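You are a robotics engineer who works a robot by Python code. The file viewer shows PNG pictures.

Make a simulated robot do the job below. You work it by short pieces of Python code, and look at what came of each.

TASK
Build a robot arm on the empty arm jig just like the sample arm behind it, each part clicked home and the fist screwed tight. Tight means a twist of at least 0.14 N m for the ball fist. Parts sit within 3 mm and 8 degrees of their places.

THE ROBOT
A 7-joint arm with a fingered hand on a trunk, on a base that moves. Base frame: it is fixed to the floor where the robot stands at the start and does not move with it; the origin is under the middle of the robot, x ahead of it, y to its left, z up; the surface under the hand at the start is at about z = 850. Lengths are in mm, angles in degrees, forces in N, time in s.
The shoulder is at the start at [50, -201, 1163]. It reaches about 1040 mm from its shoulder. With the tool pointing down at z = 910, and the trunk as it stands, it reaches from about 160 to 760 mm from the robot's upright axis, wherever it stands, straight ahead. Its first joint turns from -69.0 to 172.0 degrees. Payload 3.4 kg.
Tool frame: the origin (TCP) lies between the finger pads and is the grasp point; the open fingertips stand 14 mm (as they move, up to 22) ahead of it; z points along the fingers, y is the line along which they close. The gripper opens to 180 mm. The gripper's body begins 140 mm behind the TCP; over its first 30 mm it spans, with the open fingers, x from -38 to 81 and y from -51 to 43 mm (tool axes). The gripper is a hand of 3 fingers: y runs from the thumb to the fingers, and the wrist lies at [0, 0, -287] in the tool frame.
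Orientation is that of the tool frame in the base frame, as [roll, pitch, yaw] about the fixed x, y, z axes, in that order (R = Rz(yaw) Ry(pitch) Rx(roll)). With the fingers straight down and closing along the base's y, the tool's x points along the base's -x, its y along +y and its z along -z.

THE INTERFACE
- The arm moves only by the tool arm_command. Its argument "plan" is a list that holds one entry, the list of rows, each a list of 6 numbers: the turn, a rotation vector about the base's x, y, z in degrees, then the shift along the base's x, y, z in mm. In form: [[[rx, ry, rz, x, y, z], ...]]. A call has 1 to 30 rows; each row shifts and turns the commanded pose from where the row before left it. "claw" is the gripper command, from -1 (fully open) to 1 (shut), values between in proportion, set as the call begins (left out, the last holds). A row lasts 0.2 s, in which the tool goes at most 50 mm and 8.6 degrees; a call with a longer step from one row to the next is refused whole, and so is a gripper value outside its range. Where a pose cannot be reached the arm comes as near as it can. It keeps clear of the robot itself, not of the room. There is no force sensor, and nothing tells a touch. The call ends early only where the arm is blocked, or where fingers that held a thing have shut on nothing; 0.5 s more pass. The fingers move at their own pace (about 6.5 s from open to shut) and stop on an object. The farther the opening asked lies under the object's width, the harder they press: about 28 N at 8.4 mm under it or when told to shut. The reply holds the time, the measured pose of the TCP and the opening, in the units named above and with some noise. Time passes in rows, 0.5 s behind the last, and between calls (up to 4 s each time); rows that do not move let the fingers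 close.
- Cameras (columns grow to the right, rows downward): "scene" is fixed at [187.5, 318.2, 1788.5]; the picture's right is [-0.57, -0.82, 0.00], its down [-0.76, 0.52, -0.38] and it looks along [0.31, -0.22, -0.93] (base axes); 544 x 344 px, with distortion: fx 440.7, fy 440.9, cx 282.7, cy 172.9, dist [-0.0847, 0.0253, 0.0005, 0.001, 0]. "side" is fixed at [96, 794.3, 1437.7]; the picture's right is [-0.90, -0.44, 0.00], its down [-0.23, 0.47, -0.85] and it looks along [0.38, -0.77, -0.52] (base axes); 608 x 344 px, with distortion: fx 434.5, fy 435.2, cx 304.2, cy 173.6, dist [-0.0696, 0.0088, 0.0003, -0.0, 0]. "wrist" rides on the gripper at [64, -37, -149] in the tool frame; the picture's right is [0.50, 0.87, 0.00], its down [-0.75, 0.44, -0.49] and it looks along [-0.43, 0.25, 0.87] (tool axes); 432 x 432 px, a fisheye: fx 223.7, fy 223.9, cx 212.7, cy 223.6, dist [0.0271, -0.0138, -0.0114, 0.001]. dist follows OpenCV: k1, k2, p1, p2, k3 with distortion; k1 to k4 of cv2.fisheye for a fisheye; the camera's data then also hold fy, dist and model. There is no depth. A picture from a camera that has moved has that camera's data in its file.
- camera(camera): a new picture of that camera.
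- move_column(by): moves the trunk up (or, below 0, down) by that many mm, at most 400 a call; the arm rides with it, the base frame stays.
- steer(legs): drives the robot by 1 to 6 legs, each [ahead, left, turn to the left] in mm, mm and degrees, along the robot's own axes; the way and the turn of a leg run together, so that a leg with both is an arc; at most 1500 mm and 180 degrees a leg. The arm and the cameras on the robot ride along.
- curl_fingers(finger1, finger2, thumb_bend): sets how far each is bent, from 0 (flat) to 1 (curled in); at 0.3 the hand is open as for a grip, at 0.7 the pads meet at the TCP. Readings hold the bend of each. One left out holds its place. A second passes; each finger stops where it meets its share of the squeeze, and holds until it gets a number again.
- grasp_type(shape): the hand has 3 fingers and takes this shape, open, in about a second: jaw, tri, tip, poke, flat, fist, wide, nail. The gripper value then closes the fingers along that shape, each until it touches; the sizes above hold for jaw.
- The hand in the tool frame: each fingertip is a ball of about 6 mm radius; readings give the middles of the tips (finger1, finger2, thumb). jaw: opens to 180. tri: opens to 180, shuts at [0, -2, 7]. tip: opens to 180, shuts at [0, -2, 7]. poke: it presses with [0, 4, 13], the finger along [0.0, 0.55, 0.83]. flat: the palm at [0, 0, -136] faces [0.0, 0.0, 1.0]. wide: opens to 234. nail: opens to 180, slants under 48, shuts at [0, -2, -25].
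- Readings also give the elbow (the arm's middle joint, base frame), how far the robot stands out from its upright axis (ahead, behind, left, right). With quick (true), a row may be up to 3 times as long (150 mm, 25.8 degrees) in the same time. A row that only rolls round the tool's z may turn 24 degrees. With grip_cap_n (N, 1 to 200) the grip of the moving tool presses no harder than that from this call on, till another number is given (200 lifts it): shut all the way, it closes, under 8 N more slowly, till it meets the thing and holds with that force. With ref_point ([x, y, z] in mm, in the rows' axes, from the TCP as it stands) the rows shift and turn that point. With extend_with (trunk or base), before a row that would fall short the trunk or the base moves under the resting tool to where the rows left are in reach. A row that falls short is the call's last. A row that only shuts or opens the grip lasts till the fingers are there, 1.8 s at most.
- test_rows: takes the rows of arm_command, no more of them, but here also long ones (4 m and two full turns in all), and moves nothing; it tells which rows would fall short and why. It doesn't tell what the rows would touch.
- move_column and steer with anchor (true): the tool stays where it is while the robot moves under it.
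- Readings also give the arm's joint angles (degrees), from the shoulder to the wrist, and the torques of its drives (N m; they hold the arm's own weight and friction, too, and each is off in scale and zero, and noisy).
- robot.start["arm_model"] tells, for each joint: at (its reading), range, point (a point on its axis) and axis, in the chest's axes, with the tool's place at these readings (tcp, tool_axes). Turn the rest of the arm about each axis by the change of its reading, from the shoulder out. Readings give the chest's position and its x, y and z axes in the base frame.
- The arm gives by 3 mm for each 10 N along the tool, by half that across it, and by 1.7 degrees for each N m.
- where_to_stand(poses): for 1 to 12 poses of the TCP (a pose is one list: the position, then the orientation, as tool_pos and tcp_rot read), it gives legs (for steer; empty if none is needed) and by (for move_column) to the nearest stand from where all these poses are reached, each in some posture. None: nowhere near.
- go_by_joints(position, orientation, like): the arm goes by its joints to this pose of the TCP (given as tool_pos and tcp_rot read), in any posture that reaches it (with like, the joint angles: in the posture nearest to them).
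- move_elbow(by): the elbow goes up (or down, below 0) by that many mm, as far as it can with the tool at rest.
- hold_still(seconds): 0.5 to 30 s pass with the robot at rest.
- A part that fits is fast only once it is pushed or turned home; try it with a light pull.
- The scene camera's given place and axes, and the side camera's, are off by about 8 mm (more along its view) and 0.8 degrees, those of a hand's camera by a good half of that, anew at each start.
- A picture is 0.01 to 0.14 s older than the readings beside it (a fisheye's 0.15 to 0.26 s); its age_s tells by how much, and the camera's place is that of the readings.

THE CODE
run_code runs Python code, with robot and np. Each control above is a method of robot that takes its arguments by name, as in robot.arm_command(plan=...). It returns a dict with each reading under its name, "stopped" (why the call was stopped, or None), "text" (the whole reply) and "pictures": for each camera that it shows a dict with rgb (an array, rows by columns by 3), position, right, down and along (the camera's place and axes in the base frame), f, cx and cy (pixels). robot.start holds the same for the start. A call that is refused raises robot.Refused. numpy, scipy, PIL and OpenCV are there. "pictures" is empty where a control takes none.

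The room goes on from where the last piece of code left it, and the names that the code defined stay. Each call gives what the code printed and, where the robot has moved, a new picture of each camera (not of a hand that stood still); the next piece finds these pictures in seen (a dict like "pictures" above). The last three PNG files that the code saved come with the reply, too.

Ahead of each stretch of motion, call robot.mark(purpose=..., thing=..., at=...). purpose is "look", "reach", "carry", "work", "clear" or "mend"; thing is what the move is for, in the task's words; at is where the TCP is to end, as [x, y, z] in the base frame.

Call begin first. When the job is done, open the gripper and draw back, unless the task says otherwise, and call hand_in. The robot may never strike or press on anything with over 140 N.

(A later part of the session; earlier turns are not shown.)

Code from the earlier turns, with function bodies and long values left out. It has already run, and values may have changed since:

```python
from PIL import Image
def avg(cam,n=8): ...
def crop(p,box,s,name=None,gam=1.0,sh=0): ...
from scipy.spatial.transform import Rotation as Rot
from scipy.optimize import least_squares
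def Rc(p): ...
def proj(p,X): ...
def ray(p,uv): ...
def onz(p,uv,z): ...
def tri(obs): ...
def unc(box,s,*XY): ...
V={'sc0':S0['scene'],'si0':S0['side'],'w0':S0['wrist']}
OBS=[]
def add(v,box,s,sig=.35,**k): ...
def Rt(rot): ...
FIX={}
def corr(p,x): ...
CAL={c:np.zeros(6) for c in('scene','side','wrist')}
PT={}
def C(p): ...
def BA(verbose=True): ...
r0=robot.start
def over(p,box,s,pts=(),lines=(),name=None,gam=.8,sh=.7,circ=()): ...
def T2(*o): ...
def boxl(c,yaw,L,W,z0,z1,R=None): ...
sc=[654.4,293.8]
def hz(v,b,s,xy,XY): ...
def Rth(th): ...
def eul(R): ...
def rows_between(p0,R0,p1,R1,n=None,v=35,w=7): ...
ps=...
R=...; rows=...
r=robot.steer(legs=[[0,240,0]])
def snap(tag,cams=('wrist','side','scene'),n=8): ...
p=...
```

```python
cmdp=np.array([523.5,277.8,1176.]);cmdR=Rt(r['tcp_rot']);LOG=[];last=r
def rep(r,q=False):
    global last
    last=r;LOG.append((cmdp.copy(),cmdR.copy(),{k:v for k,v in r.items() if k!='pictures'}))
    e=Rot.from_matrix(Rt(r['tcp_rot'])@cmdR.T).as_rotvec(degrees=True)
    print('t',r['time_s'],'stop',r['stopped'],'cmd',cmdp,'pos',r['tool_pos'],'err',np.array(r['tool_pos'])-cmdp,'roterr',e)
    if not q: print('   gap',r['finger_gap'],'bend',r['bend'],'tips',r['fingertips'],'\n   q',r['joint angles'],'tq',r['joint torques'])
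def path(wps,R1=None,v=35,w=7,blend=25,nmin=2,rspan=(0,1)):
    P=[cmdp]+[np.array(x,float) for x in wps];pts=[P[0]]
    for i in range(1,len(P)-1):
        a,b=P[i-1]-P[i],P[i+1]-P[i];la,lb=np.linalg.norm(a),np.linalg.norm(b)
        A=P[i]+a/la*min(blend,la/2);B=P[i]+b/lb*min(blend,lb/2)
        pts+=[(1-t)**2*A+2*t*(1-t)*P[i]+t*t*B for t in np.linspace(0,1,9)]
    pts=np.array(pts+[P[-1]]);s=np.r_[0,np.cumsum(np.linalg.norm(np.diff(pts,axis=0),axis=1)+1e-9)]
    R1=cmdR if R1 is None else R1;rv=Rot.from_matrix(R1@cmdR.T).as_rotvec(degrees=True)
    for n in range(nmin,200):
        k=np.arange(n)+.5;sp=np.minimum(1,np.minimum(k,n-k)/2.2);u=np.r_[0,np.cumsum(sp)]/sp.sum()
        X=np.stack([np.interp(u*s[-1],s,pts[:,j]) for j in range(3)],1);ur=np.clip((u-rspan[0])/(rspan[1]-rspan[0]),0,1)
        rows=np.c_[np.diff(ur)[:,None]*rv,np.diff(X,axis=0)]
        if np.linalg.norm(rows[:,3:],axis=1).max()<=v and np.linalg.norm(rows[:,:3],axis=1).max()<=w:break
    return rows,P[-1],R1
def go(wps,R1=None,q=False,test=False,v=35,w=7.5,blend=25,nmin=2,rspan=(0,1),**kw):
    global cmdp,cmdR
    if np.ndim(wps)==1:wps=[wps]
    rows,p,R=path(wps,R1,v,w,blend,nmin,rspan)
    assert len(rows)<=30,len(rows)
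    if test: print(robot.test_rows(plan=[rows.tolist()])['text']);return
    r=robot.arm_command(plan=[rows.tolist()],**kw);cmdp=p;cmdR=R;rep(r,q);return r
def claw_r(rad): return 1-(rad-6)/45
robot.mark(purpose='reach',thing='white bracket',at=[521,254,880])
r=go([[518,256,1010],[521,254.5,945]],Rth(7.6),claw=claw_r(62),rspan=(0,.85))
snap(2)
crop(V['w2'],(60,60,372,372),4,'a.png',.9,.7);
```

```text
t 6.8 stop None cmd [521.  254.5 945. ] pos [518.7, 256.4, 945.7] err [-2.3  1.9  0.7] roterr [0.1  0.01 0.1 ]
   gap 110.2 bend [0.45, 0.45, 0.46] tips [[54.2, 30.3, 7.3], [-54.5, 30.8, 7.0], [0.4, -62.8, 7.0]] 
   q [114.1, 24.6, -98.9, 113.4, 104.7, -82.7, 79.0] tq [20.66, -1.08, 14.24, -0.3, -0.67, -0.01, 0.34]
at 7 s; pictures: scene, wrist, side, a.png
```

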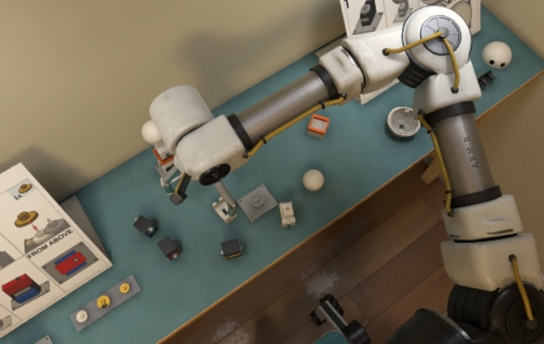

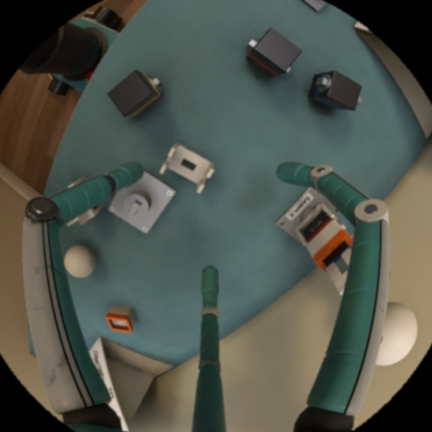

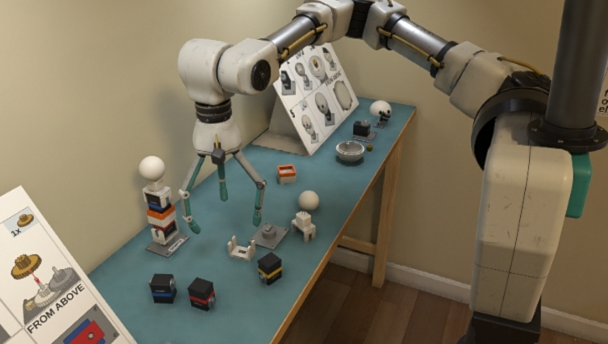

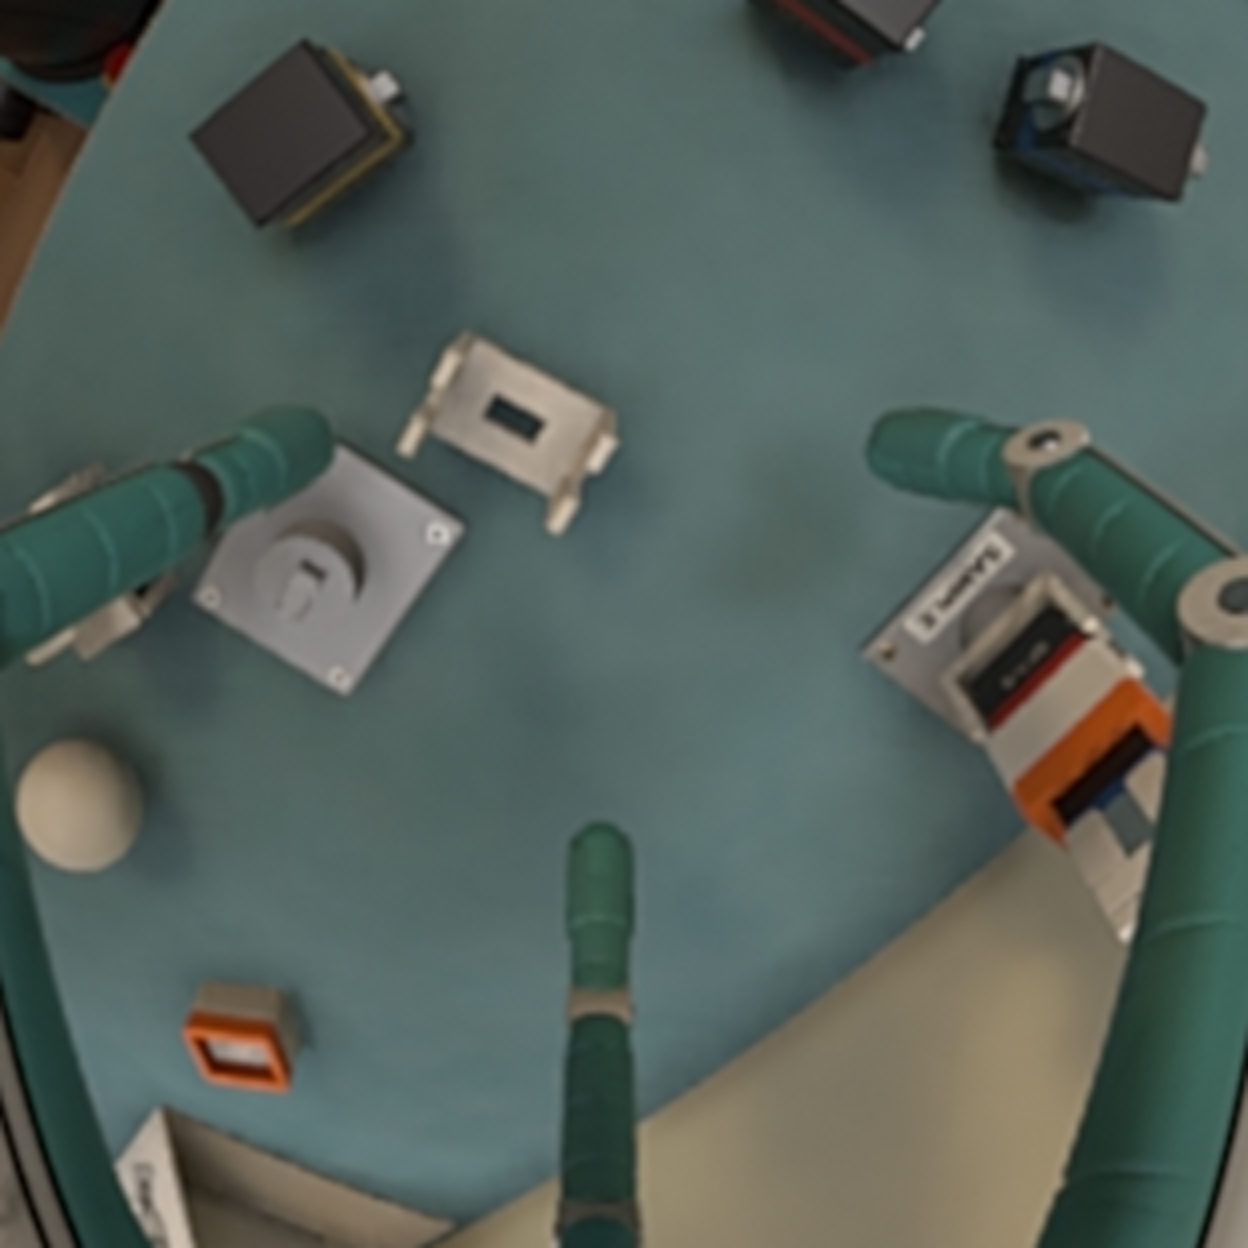

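```python
R0=Rt(r0['tcp_rot']);p0=r0['pictures']['wrist']
camR=R0.T@Rc(p0);camt=R0.T@(p0['position']-r0['tool_pos']);print(camt,camR.T)
def tcp_from(p):
    R=Rc(p)@camR.T;return p['position']-R@camt,R
for p in (r['pictures'].get('wrist'),V['w2'],seen['wrist']):
    if p: a,b=tcp_from(p);print(a,eul(b))
print(r['tool_pos'],r['tcp_rot'],r['robot x, y, heading'])
mk=[PT[n] for n in PT]
over(V['w2'],(100,135,225,240),11,pts=mk,name='a.png');
over(V['w1'],(110,40,290,260),6,pts=mk,name='b.png');
over(V['w2'],(235,20,370,120),11,pts=mk,name='c.png',gam=.6);
```

```text
[  64.72  -36.68 -149.6 ] [[ 0.5   0.87  0.  ]
 [-0.75  0.44 -0.49]
 [-0.43  0.24  0.87]]
[521.15 256.68 946.23] [179.84  -0.16  97.76]
[521.15 256.68 946.23] [179.84  -0.16  97.76]
[518.7, 256.4, 945.7] [-180.0, -0.1, 97.7] [-0.2, 242.9, -0.2]
at 7 s; pictures: a.png, b.png, c.png
```

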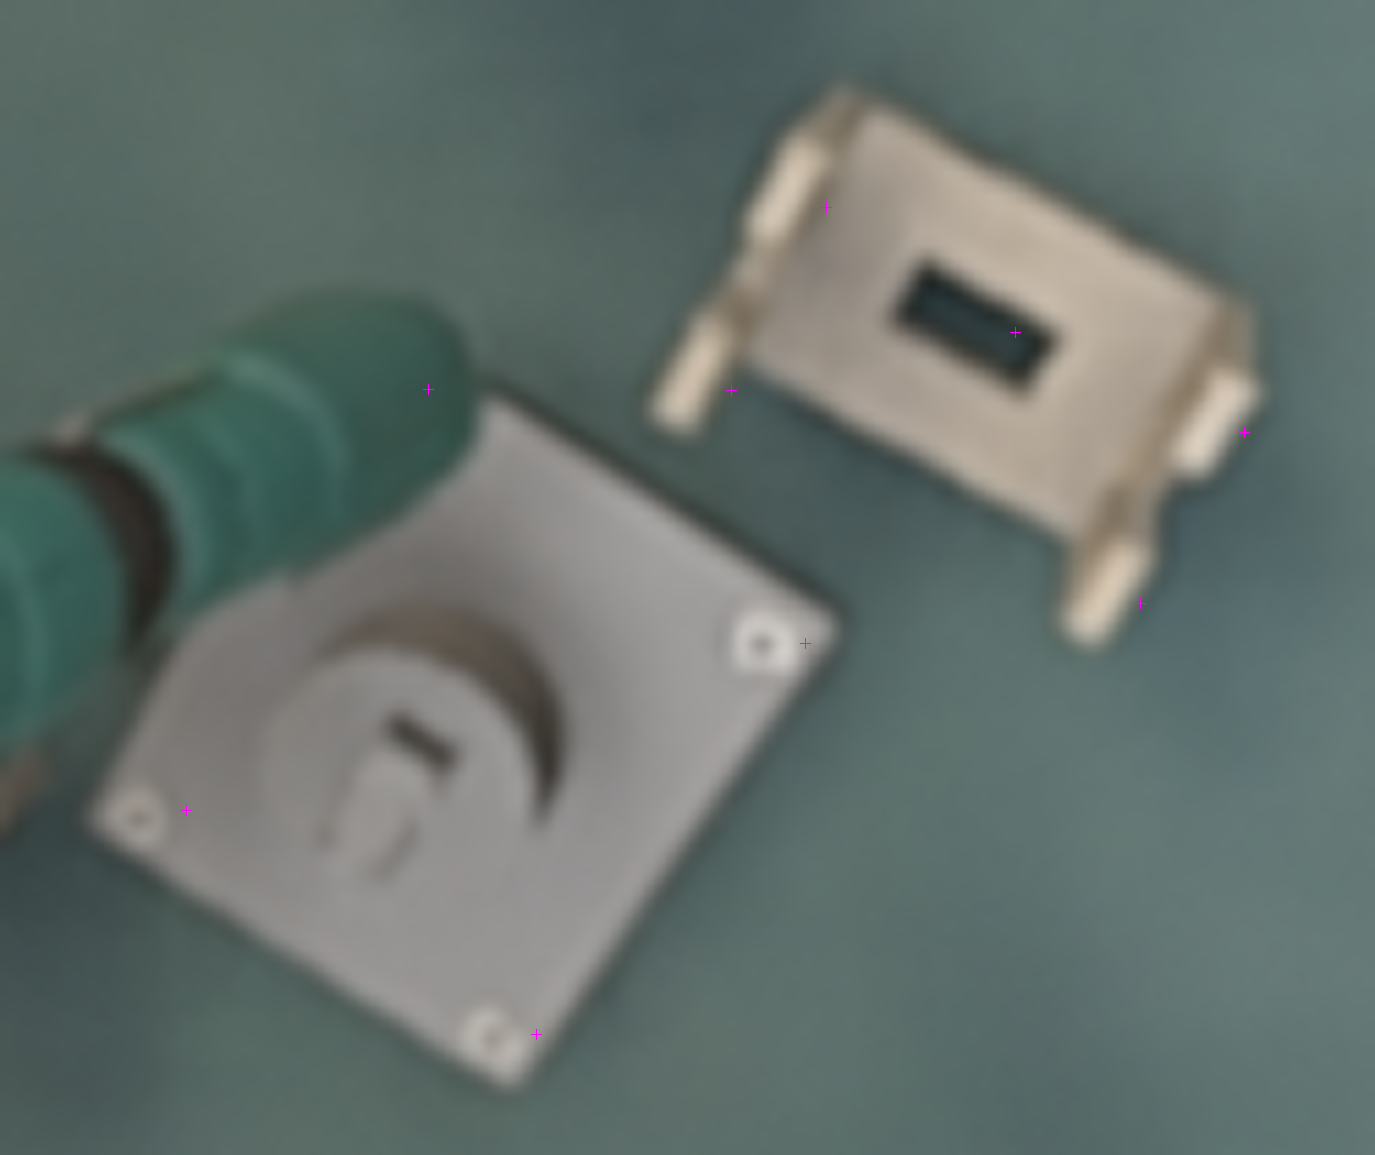

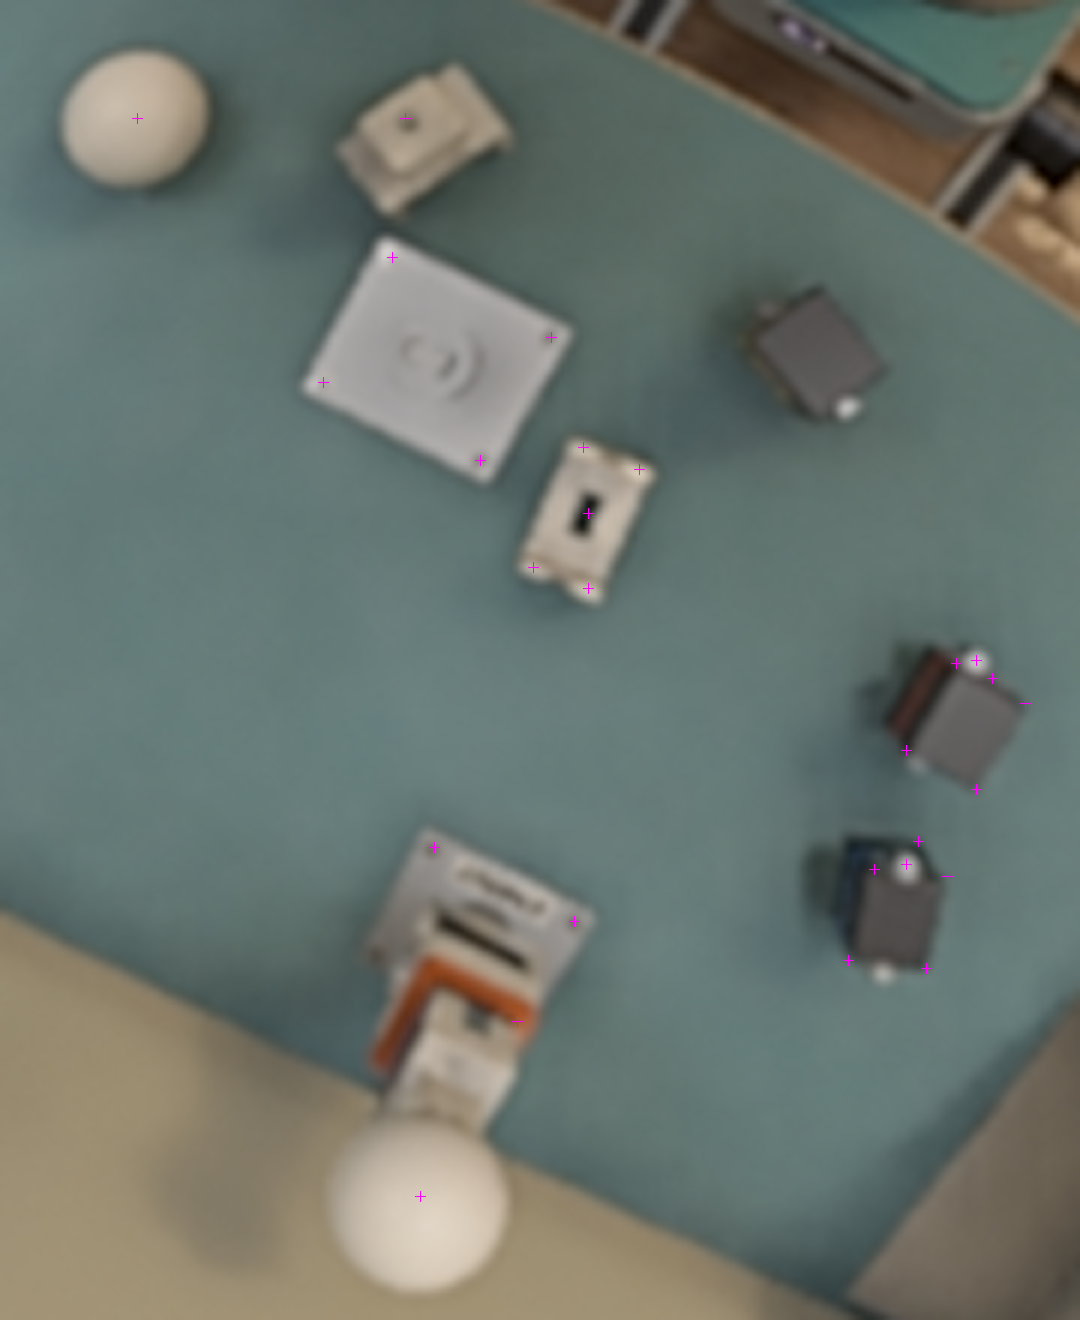

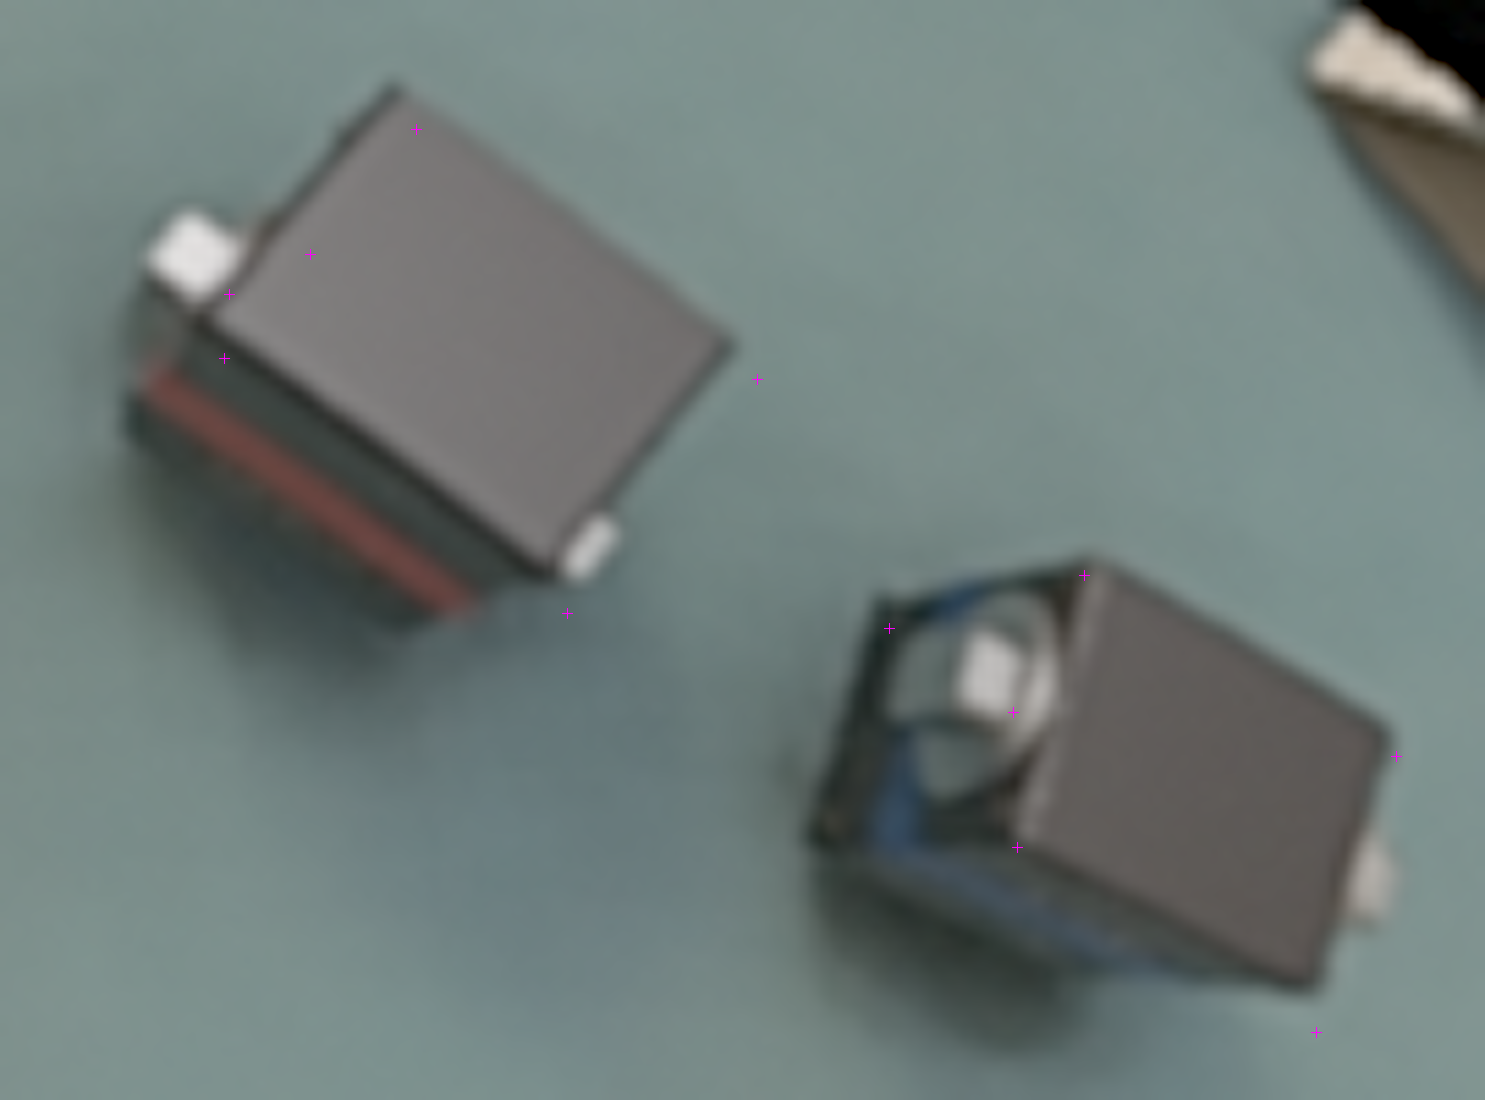

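```python
tl=np.radians(29.6);a_=np.array([-np.cos(np.pi/6)*np.sin(tl),.5*np.sin(tl),np.cos(tl)]);r_=np.array([.5,np.cos(np.pi/6),0]);camR=np.array([r_,np.cross(a_,r_),a_]).T;camt=np.array([64.1,-37,-149.3])
for v in('w0','w1','w2'):a,b=tcp_from(V[v]);print(a,eul(b))
add('w2',(100,135),11,.2,jFL=(762,643),jFR=(492,1038),jNR=(138,818),slot=(975,328),pNL=(785,190),pNR=(693,376),pFL=(1214,421),pFR=(1105,593))
add('w2',(60,60),4,.35,ball=(80,805),sNR=(888,653),sFL=(1107,602),card=(163,1107))
add('w2',(235,20),11,.4,rNL=(394,80),rFL=(741,345),rFR=(553,574),rNR=(203,315),rN=(192,254),bN=(990,676),bNL=(1092,553),bFL=(1396,733),bFR=(1320,994),bNR=(1018,838))
add('w1',(110,40),6,.35,ball=(135,118),slot=(586,514),sball=(418,1203),sNR=(432,850),sNL=(572,922),rN=(975,662),bN=(906,868),rFL=(974,792),bFL=(925,974),jFL=(479,461),jNL=(550,338),pFL=(587,592),pNL=(640,470))
for v,rr in(('w2',r),('w0',r0)):
    a,b=tcp_from(V[v])
    for i in range(3):FIX[f'{v}t{i}']=a+b@rr['fingertips'][i]
add('w2',(60,60),4,1.,w2t0=(898,447),w2t1=(600,848),w2t2=(303,440))
add('w0',(60,120),5,1.,w0t0=(1322,155),w0t1=(750,885),w0t2=(186,153))
VC={}
def C(p): return corr(p,CAL[p['cam']]+p.get('vc',0))
def BA(verbose=True,sv=(.3,.05)):
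    names=[n for n in sorted({o[1] for o in OBS}) if n not in FIX and sum(o[1]==n for o in OBS)>1]
    obs=[o for o in OBS if o[1] in names or o[1] in FIX]
    for n in names:
        if n not in PT: PT[n]=tri([(C(V[o[0]]),o[2]) for o in obs if o[1]==n])[0]
    vs=sorted({o[0] for o in obs}); obs.sort(key=lambda o:vs.index(o[0]));ws=[v for v in vs if v[0]=='w'];N=18+3*len(names)
    x0=np.concatenate([CAL[c] for c in CAL]+[PT[n] for n in names]+[np.zeros(6*len(ws))])
    def f(x):
        cal=dict(zip(CAL,x[:18].reshape(3,6)));pt=dict(zip(names,x[18:N].reshape(-1,3)));pt.update(FIX);vc=dict(zip(ws,x[N:].reshape(-1,6)))
        r=[]
        for v in vs:
            oo=[o for o in obs if o[0]==v]
            r.append(((proj(corr(V[v],cal[V[v]['cam']]+vc.get(v,0)),[pt[o[1]] for o in oo])-[o[2] for o in oo])/np.array([o[3] for o in oo])[:,None]).ravel())
        r+= [cal['scene']/[5,5,9,.5,.5,.5],cal['side']/[5,5,9,.5,.5,.5],cal['wrist']/[3,3,5,.3,.3,.3]]
        z=np.array([pt[n][2] for n in('jFR','jFL','jNL','jNR','sFL','sNL','sNR','hN')]);r.append((z-z.mean())/.3)
        r+=[vc[v]/np.repeat(sv,3) for v in ws]
        return np.concatenate(r)
    s=least_squares(f,x0,loss='soft_l1',f_scale=2)
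    for c,x in zip(list(CAL),s.x[:18].reshape(3,6)): CAL[c]=x
    cov=np.sqrt(np.diag(np.linalg.inv(s.jac.T@s.jac)))
    for n,x in zip(names,s.x[18:N].reshape(-1,3)): PT[n]=x
    VC.update(zip(ws,s.x[N:].reshape(-1,6)))
    print(CAL,cov[:18],VC,s.cost)
    if verbose:
        for i,n in enumerate(names+list(FIX)):
            print(n,PT.get(n,FIX.get(n)),cov[18+3*i:21+3*i] if n in PT else'',*[o[0]+str((s.fun[2*j:2*j+2]*o[3]).round(1).tolist()) for j,o in enumerate(obs) if o[1]==n])
BA()
```

```text
[ 522.95   31.25 1175.37] [-179.96   -0.19  179.96]
[ 523.28  277.17 1176.7 ] [ 179.98   -0.19 -179.8 ]
[520.73 257.19 946.39] [-179.93   -0.14   97.71]
{'scene': array([ 3.54,  1.42,  5.39, -0.06,  0.22, -0.07]), 'side': array([ 0.77, -5.56, -1.17, -0.42,  0.36,  0.41]), 'wrist': array([-0.1 , -1.99,  4.89, -0.02,  0.63,  0.15])} [2.85 3.21 1.83 0.19 0.16 0.13 2.34 2.83 2.08 0.17 0.14 0.15 0.58 0.54 0.8  0.1  0.1  0.12] {'w0': array([ 0.17,  0.28, -0.11, -0.06,  0.04,  0.02]), 'w1': array([-0.13, -0.13, -0.1 ,  0.03, -0.02, -0.03]), 'w2': array([-0.04, -0.15,  0.23,  0.02, -0.01,  0.02])} 46.638231219217545
bFL [565.11 432.49 895.66] [0.74 0.72 1.3 ] sc0[-0.1, -0.0] si0[0.0, -0.0] w0[-0.3, 0.4] w1[-0.0, -0.2] w2[-0.0, -0.1]
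bFR [575.7  407.85 895.8 ] [0.82 0.7  1.39] sc0[-0.3, 0.3] si0[0.0, -0.1] w2[-0.1, 0.1]
bN [536.6  405.18 891.43] [0.67 0.67 1.36] sc0[0.2, 0.1] si0[0.2, 0.2] w0[0.1, -0.7] w1[0.1, -0.4] w2[0.5, 0.2]
bNL [533.77 418.67 896.11] [0.72 0.74 1.36] sc0[-0.5, -0.6] si0[-0.6, -0.2] w2[-0.4, -0.1]
bNR [545.45 394.35 895.81] [0.72 0.67 1.4 ] sc0[-0.7, -1.1] si0[0.0, 0.0] w2[-0.2, -0.1]
ball [440.59  53.1  869.  ] [0.62 0.7  1.13] sc0[-0.0, -0.0] si0[-0.1, -0.1] w0[0.0, 0.0] w1[-0.2, 0.0] w2[-0.0, -0.2]
bbNL [534.63 419.73 851.02] [1.38 1.05 2.21] sc0[0.2, 0.1] si0[-0.2, -0.1]
card [ 537.76 -167.24  850.62] [1.08 1.3  1.79] sc0[0.0, -0.1] si0[-0.3, 0.1] w0[-0.2, 0.4] w2[-0.9, -0.3]
card2 [ 542.93 -590.11  845.44] [2.46 5.23 4.35] sc0[-0.0, -0.0] si0[0.0, 0.0]
eye1 [ 447.54 -531.15  853.72] [2.08 4.44 3.87] sc0[-0.1, -0.1] si0[0.2, 0.0]
eye2 [ 425.23 -549.18  854.59] [2.06 4.55 3.91] sc0[-0.0, -0.0] si0[0.1, 0.0]
hN [ 419.39 -324.85  854.72] [1.36 1.56 1.04] sc0[-0.2, 0.3] w0[-0.3, -0.1]
hstud [ 443.79 -353.86  901.04] [1.38 2.45 2.7 ] sc0[-0.0, -0.4] si0[-0.3, 0.3] w0[0.1, -0.5]
jFL [495.5  212.68 854.78] [0.43 0.49 1.02] sc0[0.0, -0.2] si0[0.3, -0.0] w0[0.0, -0.1] w1[-0.2, -0.1] w2[0.1, -0.1]
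jFR [496.19 152.85 854.63] [0.48 0.6  1.02] sc0[0.4, 0.1] si0[0.3, -0.2] w0[0.5, 0.2] w2[0.1, 0.0]
jNL [447.66 212.87 854.71] [0.57 0.61 1.03] sc0[-0.0, 0.2] si0[0.2, -0.0] w0[-0.1, 0.3] w1[-0.1, 0.1]
jNR [448.18 152.2  854.72] [0.49 0.62 1.01] sc0[0.3, -0.1] si0[0.1, -0.3] w0[0.0, 0.1] w2[0.1, -0.1]
nut [ 403.78 -278.38  860.18] [1.23 1.82 2.29] sc0[-0.1, 0.3] si0[0.0, -0.1] w0[-0.2, 0.0]
pFL [513.7  265.62 880.72] [0.44 0.45 1.25] sc0[0.1, -0.0] si0[0.0, 0.3] w0[0.1, 0.5] w1[-0.0, -0.1] w2[-0.0, 0.0]
pFR [515.83 246.7  880.61] [0.46 0.5  1.26] sc0[0.1, 0.1] si0[-0.1, 0.3] w0[0.3, -0.1] w2[0.0, 0.1]
pNL [471.45 260.17 881.14] [0.42 0.46 1.18] sc0[-0.0, 0.1] si0[-0.0, 0.3] w0[0.3, 0.1] w1[-0.1, 0.2] w2[-0.0, 0.1]
pNR [474.19 241.5  881.27] [0.42 0.51 1.18] sc0[-0.2, 0.2] si0[-0.2, 0.4] w0[0.1, -0.0] w2[-0.1, 0.1]
rFL [502.08 409.01 894.45] [0.61 0.66 1.3 ] sc0[-0.0, 0.1] si0[0.1, -0.1] w0[-0.4, 0.2] w1[0.2, 0.0] w2[-0.0, 0.1]
rFR [503.49 381.32 895.3 ] [0.61 0.62 1.4 ] sc0[0.0, 0.2] si0[-0.4, -0.1] w2[-0.1, 0.0]
rN [465.64 392.09 868.29] [0.59 0.64 1.35] sc0[0.4, 0.0] si0[0.1, -0.0] w0[0.3, -0.4] w1[0.2, -0.1] w2[0.3, 0.2]
rNL [468.09 406.92 894.15] [0.61 0.68 1.28] sc0[-0.4, 0.0] si0[0.2, -0.0] w2[-0.0, 0.0]
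rNR [470.36 379.15 894.74] [0.58 0.61 1.34] sc0[-0.4, -0.0] si0[-0.1, -0.0] w2[-0.1, 0.0]
rbNL [468.58 406.94 851.41] [1.23 1.05 2.17] sc0[-0.2, -0.1] si0[0.2, 0.1]
sFL [674.79 325.49 854.68] [0.8  0.64 1.04] sc0[0.0, -0.1] si0[-0.1, -0.3] w2[-0.0, -0.2]
sNL [626.71 324.14 854.64] [0.7  0.67 1.04] sc0[0.5, -0.1] si0[0.1, -0.0] w0[0.3, 0.2] w1[0.1, 0.4]
sNR [626.99 264.87 854.81] [0.6  0.55 1.04] sc0[0.1, -0.1] si0[0.0, 0.2] w0[-0.2, 0.0] w1[-0.1, 0.1] w2[-0.0, -0.2]
sball [ 650.39  295.02 1032.21] [0.71 0.61 1.1 ] sc0[-0.1, 0.2] si0[-0.1, -0.2] w0[-0.1, 0.0] w1[-0.1, -0.1]
slot [493.87 253.26 855.25] [0.43 0.48 1.25] sc0[0.2, -0.1] si0[0.2, -0.2] w0[-0.1, 0.1] w1[-0.1, 0.0] w2[0.1, -0.1]
stud [410.32 145.28 911.55] [0.64 0.67 1.2 ] sc0[0.1, 0.2] si0[-0.3, -0.1] w0[-0.0, -0.1]
w2t0 [543.47 314.98 939.19]  w2[0.6, -1.7]
w2t1 [558.56 207.33 939.22]  w2[0.4, 0.7]
w2t2 [458.43 249.17 939.48]  w2[-0.7, 0.6]
w0t0 [ 440.36   78.81 1168.9 ]  w0[-0.7, 0.2]
w0t1 [ 605.46   79.48 1167.37]  w0[1.3, -1.3]
w0t2 [ 522.45  -64.75 1167.63]  w0[-0.5, -0.1]
at 7 s; pictures: none, as the robot has not moved
```

```python
cmdp=np.array([520.6,257.1,946.2])
def bend(rad): return float(.7-(rad-6)/225)
def curl(f=None,t=None,f2=None):
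    k={}
    if f is not None:k.update(finger1=bend(f),finger2=bend(f if f2 is None else f2))
    if t is not None:k.update(thumb_bend=bend(t))
    r=robot.curl_fingers(**k);rep(r);return r
robot.mark(purpose='reach',thing='white bracket',at=[517.2,256.3,878])
curl(18,60)
r=go([517.2,256.3,878],Rth(7.2),v=20)
snap(3)
over(V['w3'],(110,120,290,290),7,pts=[PT[n] for n in PT],name='a.png');crop(V['si3'],(195,195,305,290),10,'b.png',.8,.7);
```

```text
t 7.8 stop None cmd [520.6 257.1 946.2] pos [518.8, 256.4, 945.9] err [-1.8 -0.7 -0.3] roterr [0.1  0.01 0.1 ]
   gap 57.9 bend [0.64, 0.64, 0.47] tips [[17.1, 10.6, 8.0], [-17.0, 10.2, 7.4], [-0.4, -60.7, 7.1]] 
   q [114.1, 24.6, -98.9, 113.4, 104.8, -82.7, 79.0] tq [20.06, -0.34, 14.07, -0.21, -0.75, 0.05, 0.31]
t 9.6 stop None cmd [517.2 256.3 878. ] pos [517.5, 252.9, 891.0] err [ 0.3 -3.4 13. ] roterr [-0.47 -1.07 -0.19]
   gap 57.8 bend [0.64, 0.67, 0.47] tips [[17.7, 10.2, 7.7], [-14.7, 6.7, 2.8], [-0.4, -60.7, 7.1]] 
   q [110.8, 24.0, -103.9, 115.0, 98.3, -78.3, 81.6] tq [4.64, -6.79, 5.0, 4.33, 2.45, 3.11, 0.27]
at 10 s; pictures: scene, wrist, side, a.png, b.png
```

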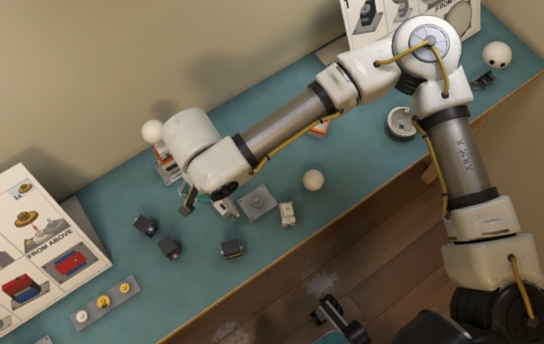

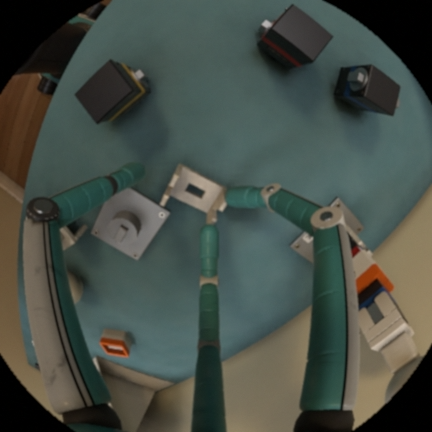

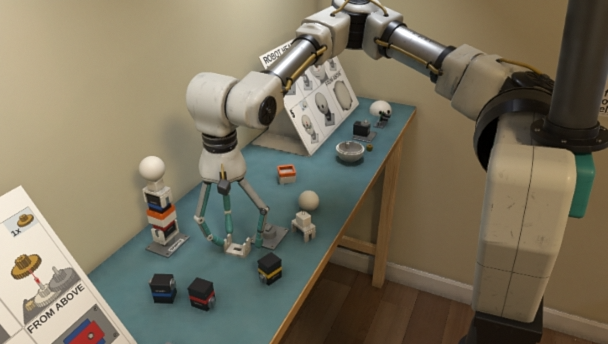

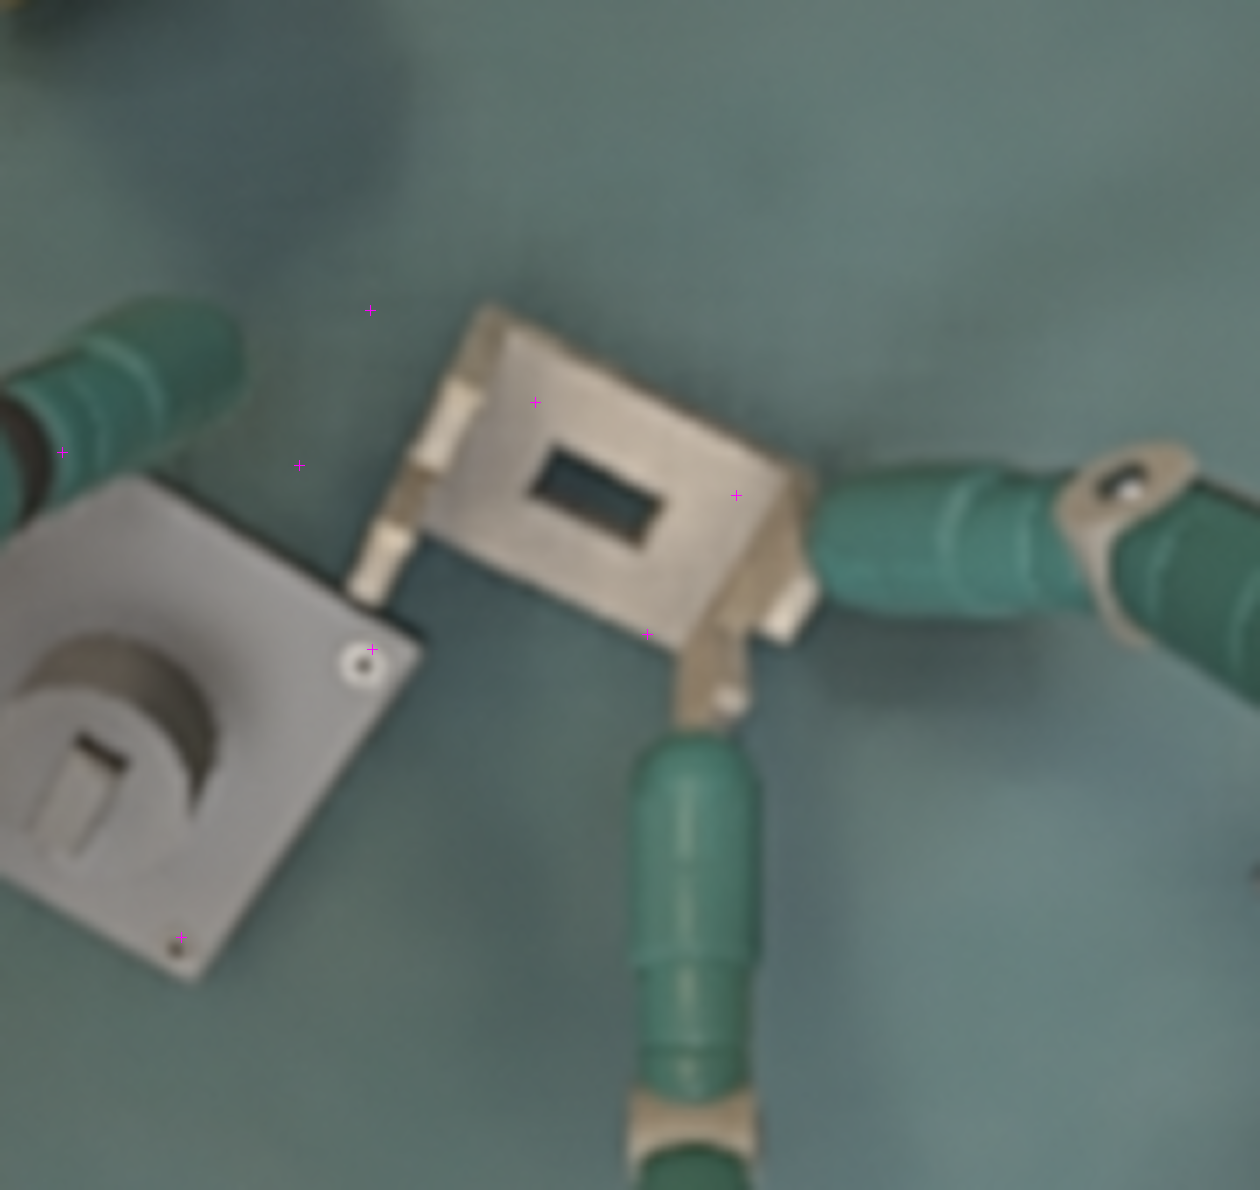

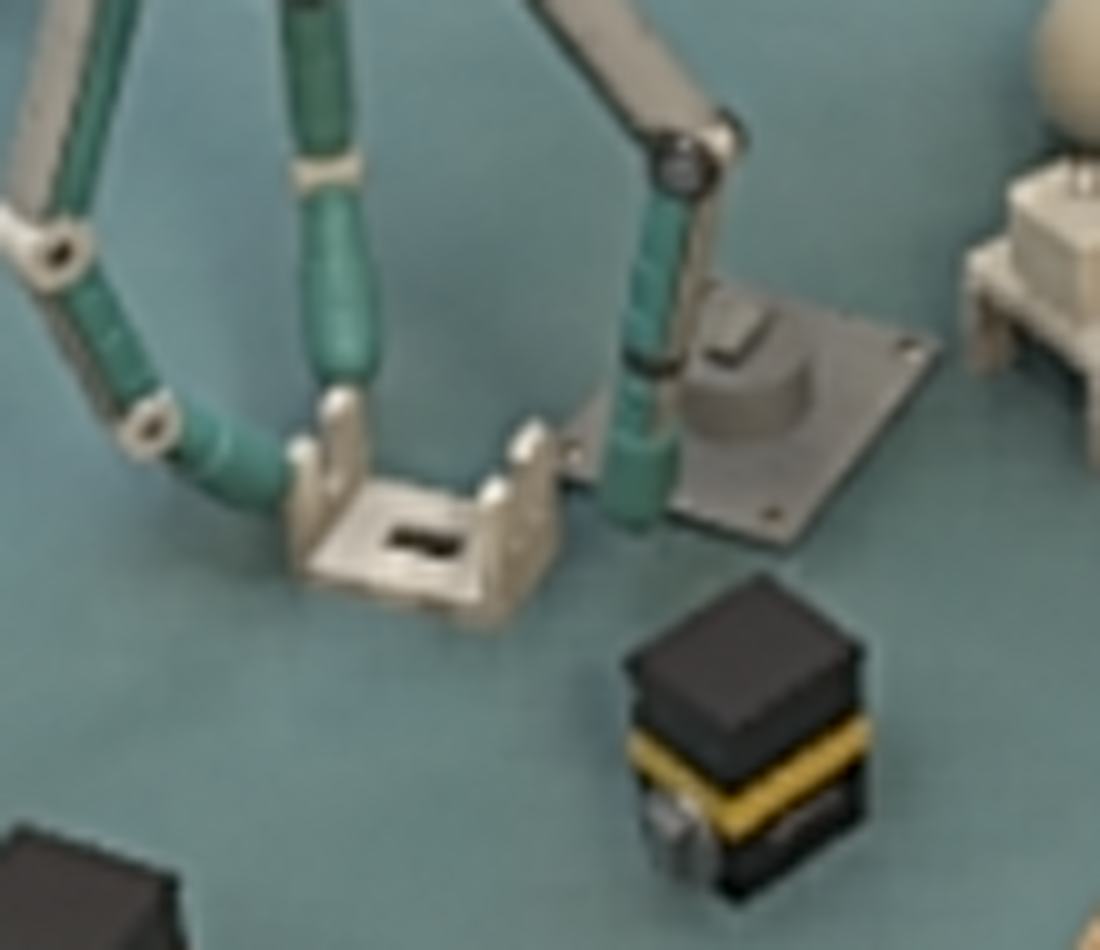

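```python
print(tcp_from(V['w3'])[0])
for xy,z in (((597,497),855),((448,422),881),((382,562),881),((793,607),881)): print(onz(C(V['w3']),unc((110,120),7,xy),z))
print(onz(C(V['w3']),unc((110,120),7,(364,664),(177,947)),854.7))
robot.mark(purpose='mend',thing='white bracket',at=[517.2,256.3,902])
r=go([517.2,256.3,902],v=8)
snap(4);print(tcp_from(V['w4'])[0],r['chest position'],[l[2]['chest position'] for l in LOG])
def tipc(v,r): 
    a,b=tcp_from(V[v]);return [(a+b@t,6) for t in np.array(r['fingertips'])]
over(V['w4'],(100,120,290,290),7,pts=[PT[n] for n in PT],name='a.png',circ=tipc('w4',r));over(V['si4'],(195,195,305,290),10,name='b.png',circ=tipc('w4',r));
```

```text
[519.24 252.75 891.15]
[[507.08 247.45 855.  ]]
[[484.68 254.64 881.  ]]
[[487.48 236.98 881.  ]]
[[526.6  259.02 881.  ]]
[[495.76 210.04 854.7 ]
 [496.52 150.87 854.7 ]]
t 11.2 stop None cmd [517.2 256.3 902. ] pos [514.7, 254.1, 901.4] err [-2.5 -2.2 -0.6] roterr [0.09 0.11 0.  ]
   gap 57.4 bend [0.64, 0.64, 0.47] tips [[17.1, 10.6, 7.4], [-17.0, 9.6, 8.4], [-0.4, -60.7, 7.1]] 
   q [111.4, 24.9, -102.5, 115.4, 100.4, -78.9, 81.0] tq [20.61, -0.21, 14.23, 0.01, -0.67, -0.04, 0.28]
[513.72 254.47 900.47] [34.6, 239.3, 1164.3] [[33.1, 240.8, 1165.1], [33.1, 240.7, 1165.1], [29.8, 239.5, 1164.7], [34.6, 239.3, 1164.3]]
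at 11 s; pictures: scene, wrist, side, a.png, b.png
```

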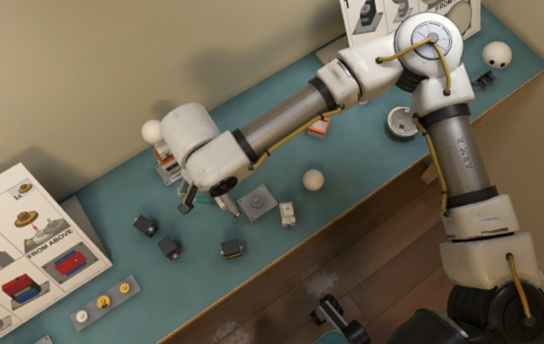

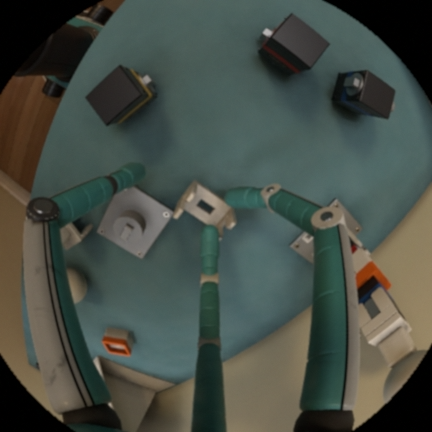

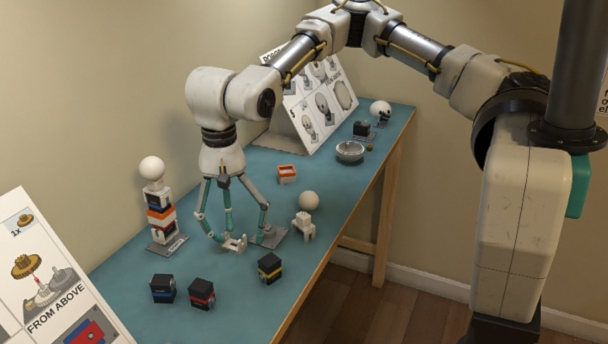

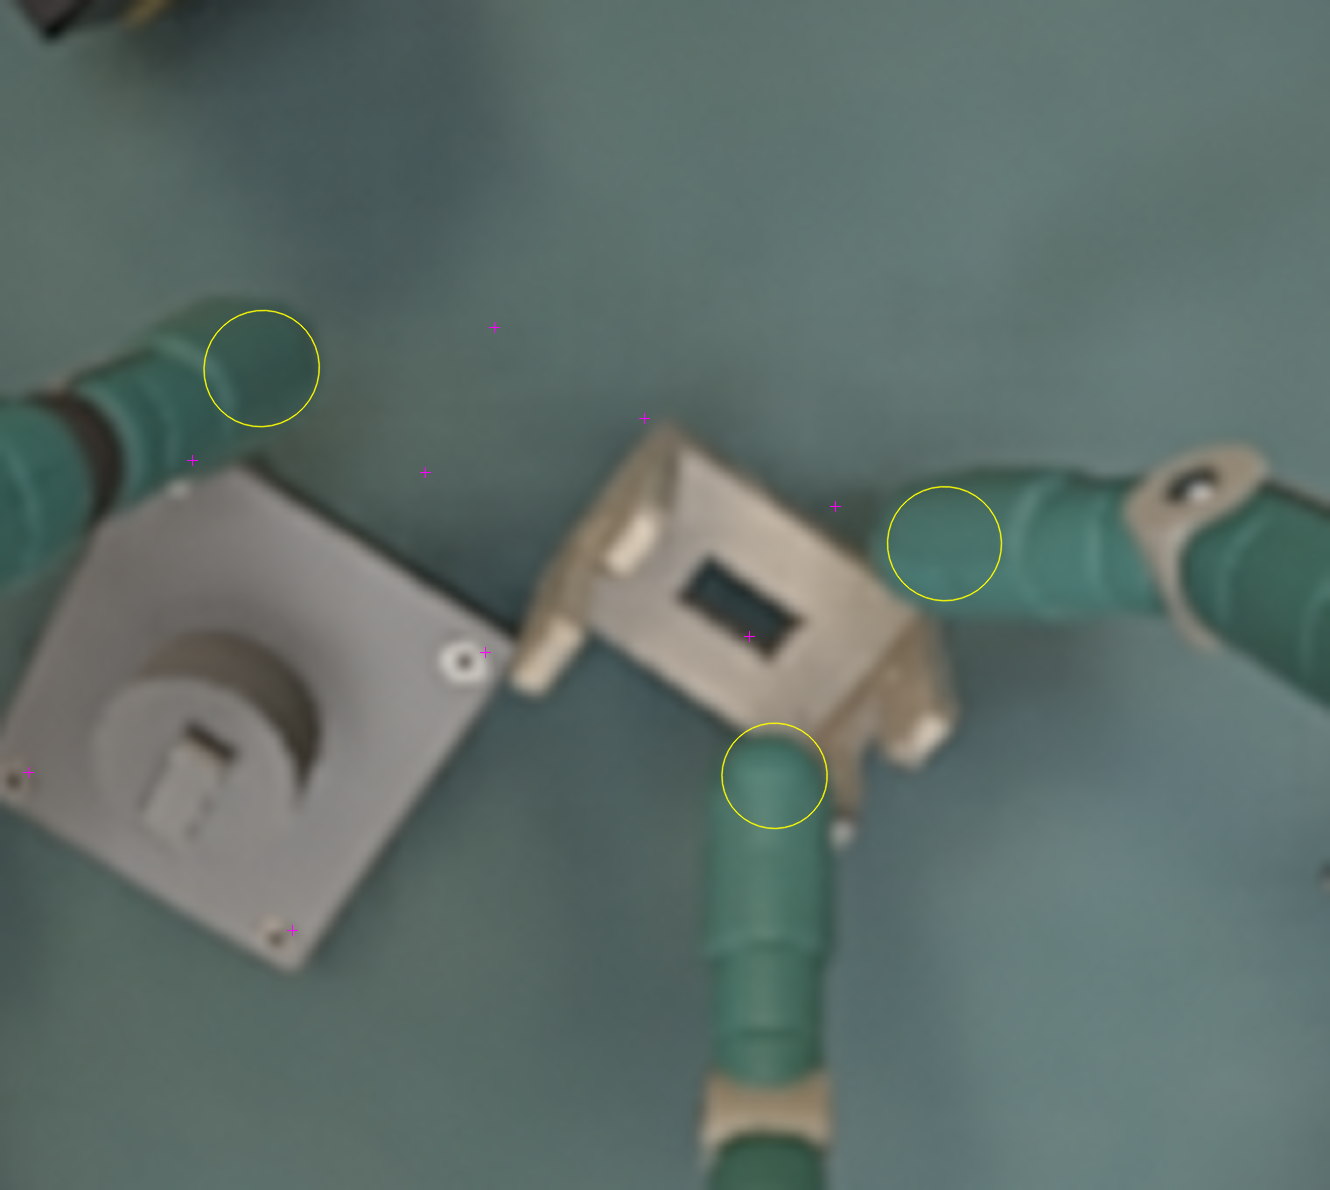

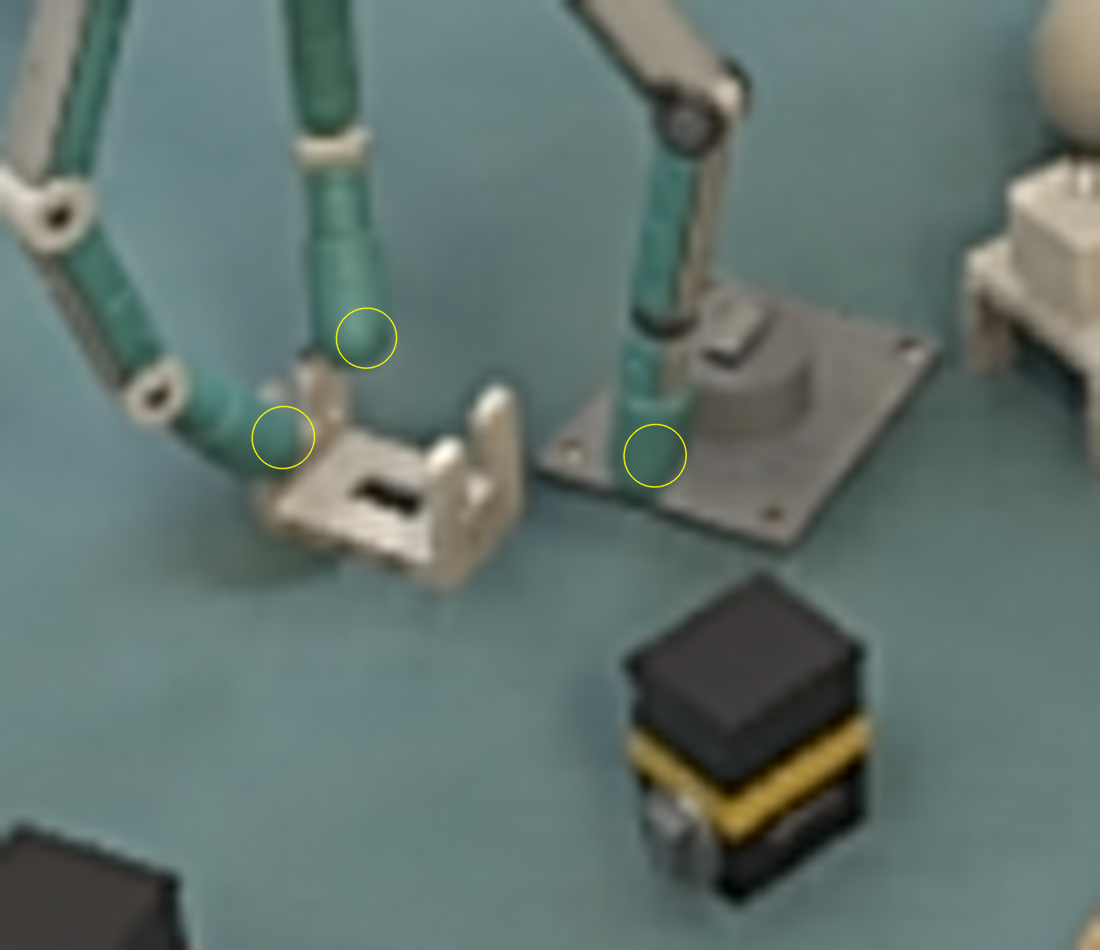

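```python
def setpose(v,p,R,sv=(.5,.08)):
    q=V[v];q.setdefault('raw',{k:q[k] for k in('position','right','down','along')})
    q['position']=np.array(p)+R@camt;q['right'],q['down'],q['along']=(R@camR).T;q['sv']=sv
setpose('w1',[523.1,280.4,1177.2],Rt([179.9,-.2,-179.8]),(1,.1));setpose('w2',[520.6,257.1,946.2],Rth(7.6));setpose('w4',[517.2,256.3,902],Rth(7.2))
V['w0']['sv']=(2,.1);V['w3']['sv']=(2,.15)
mk=[PT[n] for n in PT]
over(V['w4'],(90,170,245,265),10,pts=mk,name='a.png');
over(V['w4'],(250,5,400,130),10,pts=mk,name='b.png',gam=.6);
a=crop(V['w4'],(85,315,145,375),12,None,.8,.7);b=crop(V['sc4'],(200,175,260,235),12,None,.8,.7)
Image.fromarray(np.hstack([a,b])).save('c.png')
```

```text
at 11 s; pictures: a.png, b.png, c.png
```

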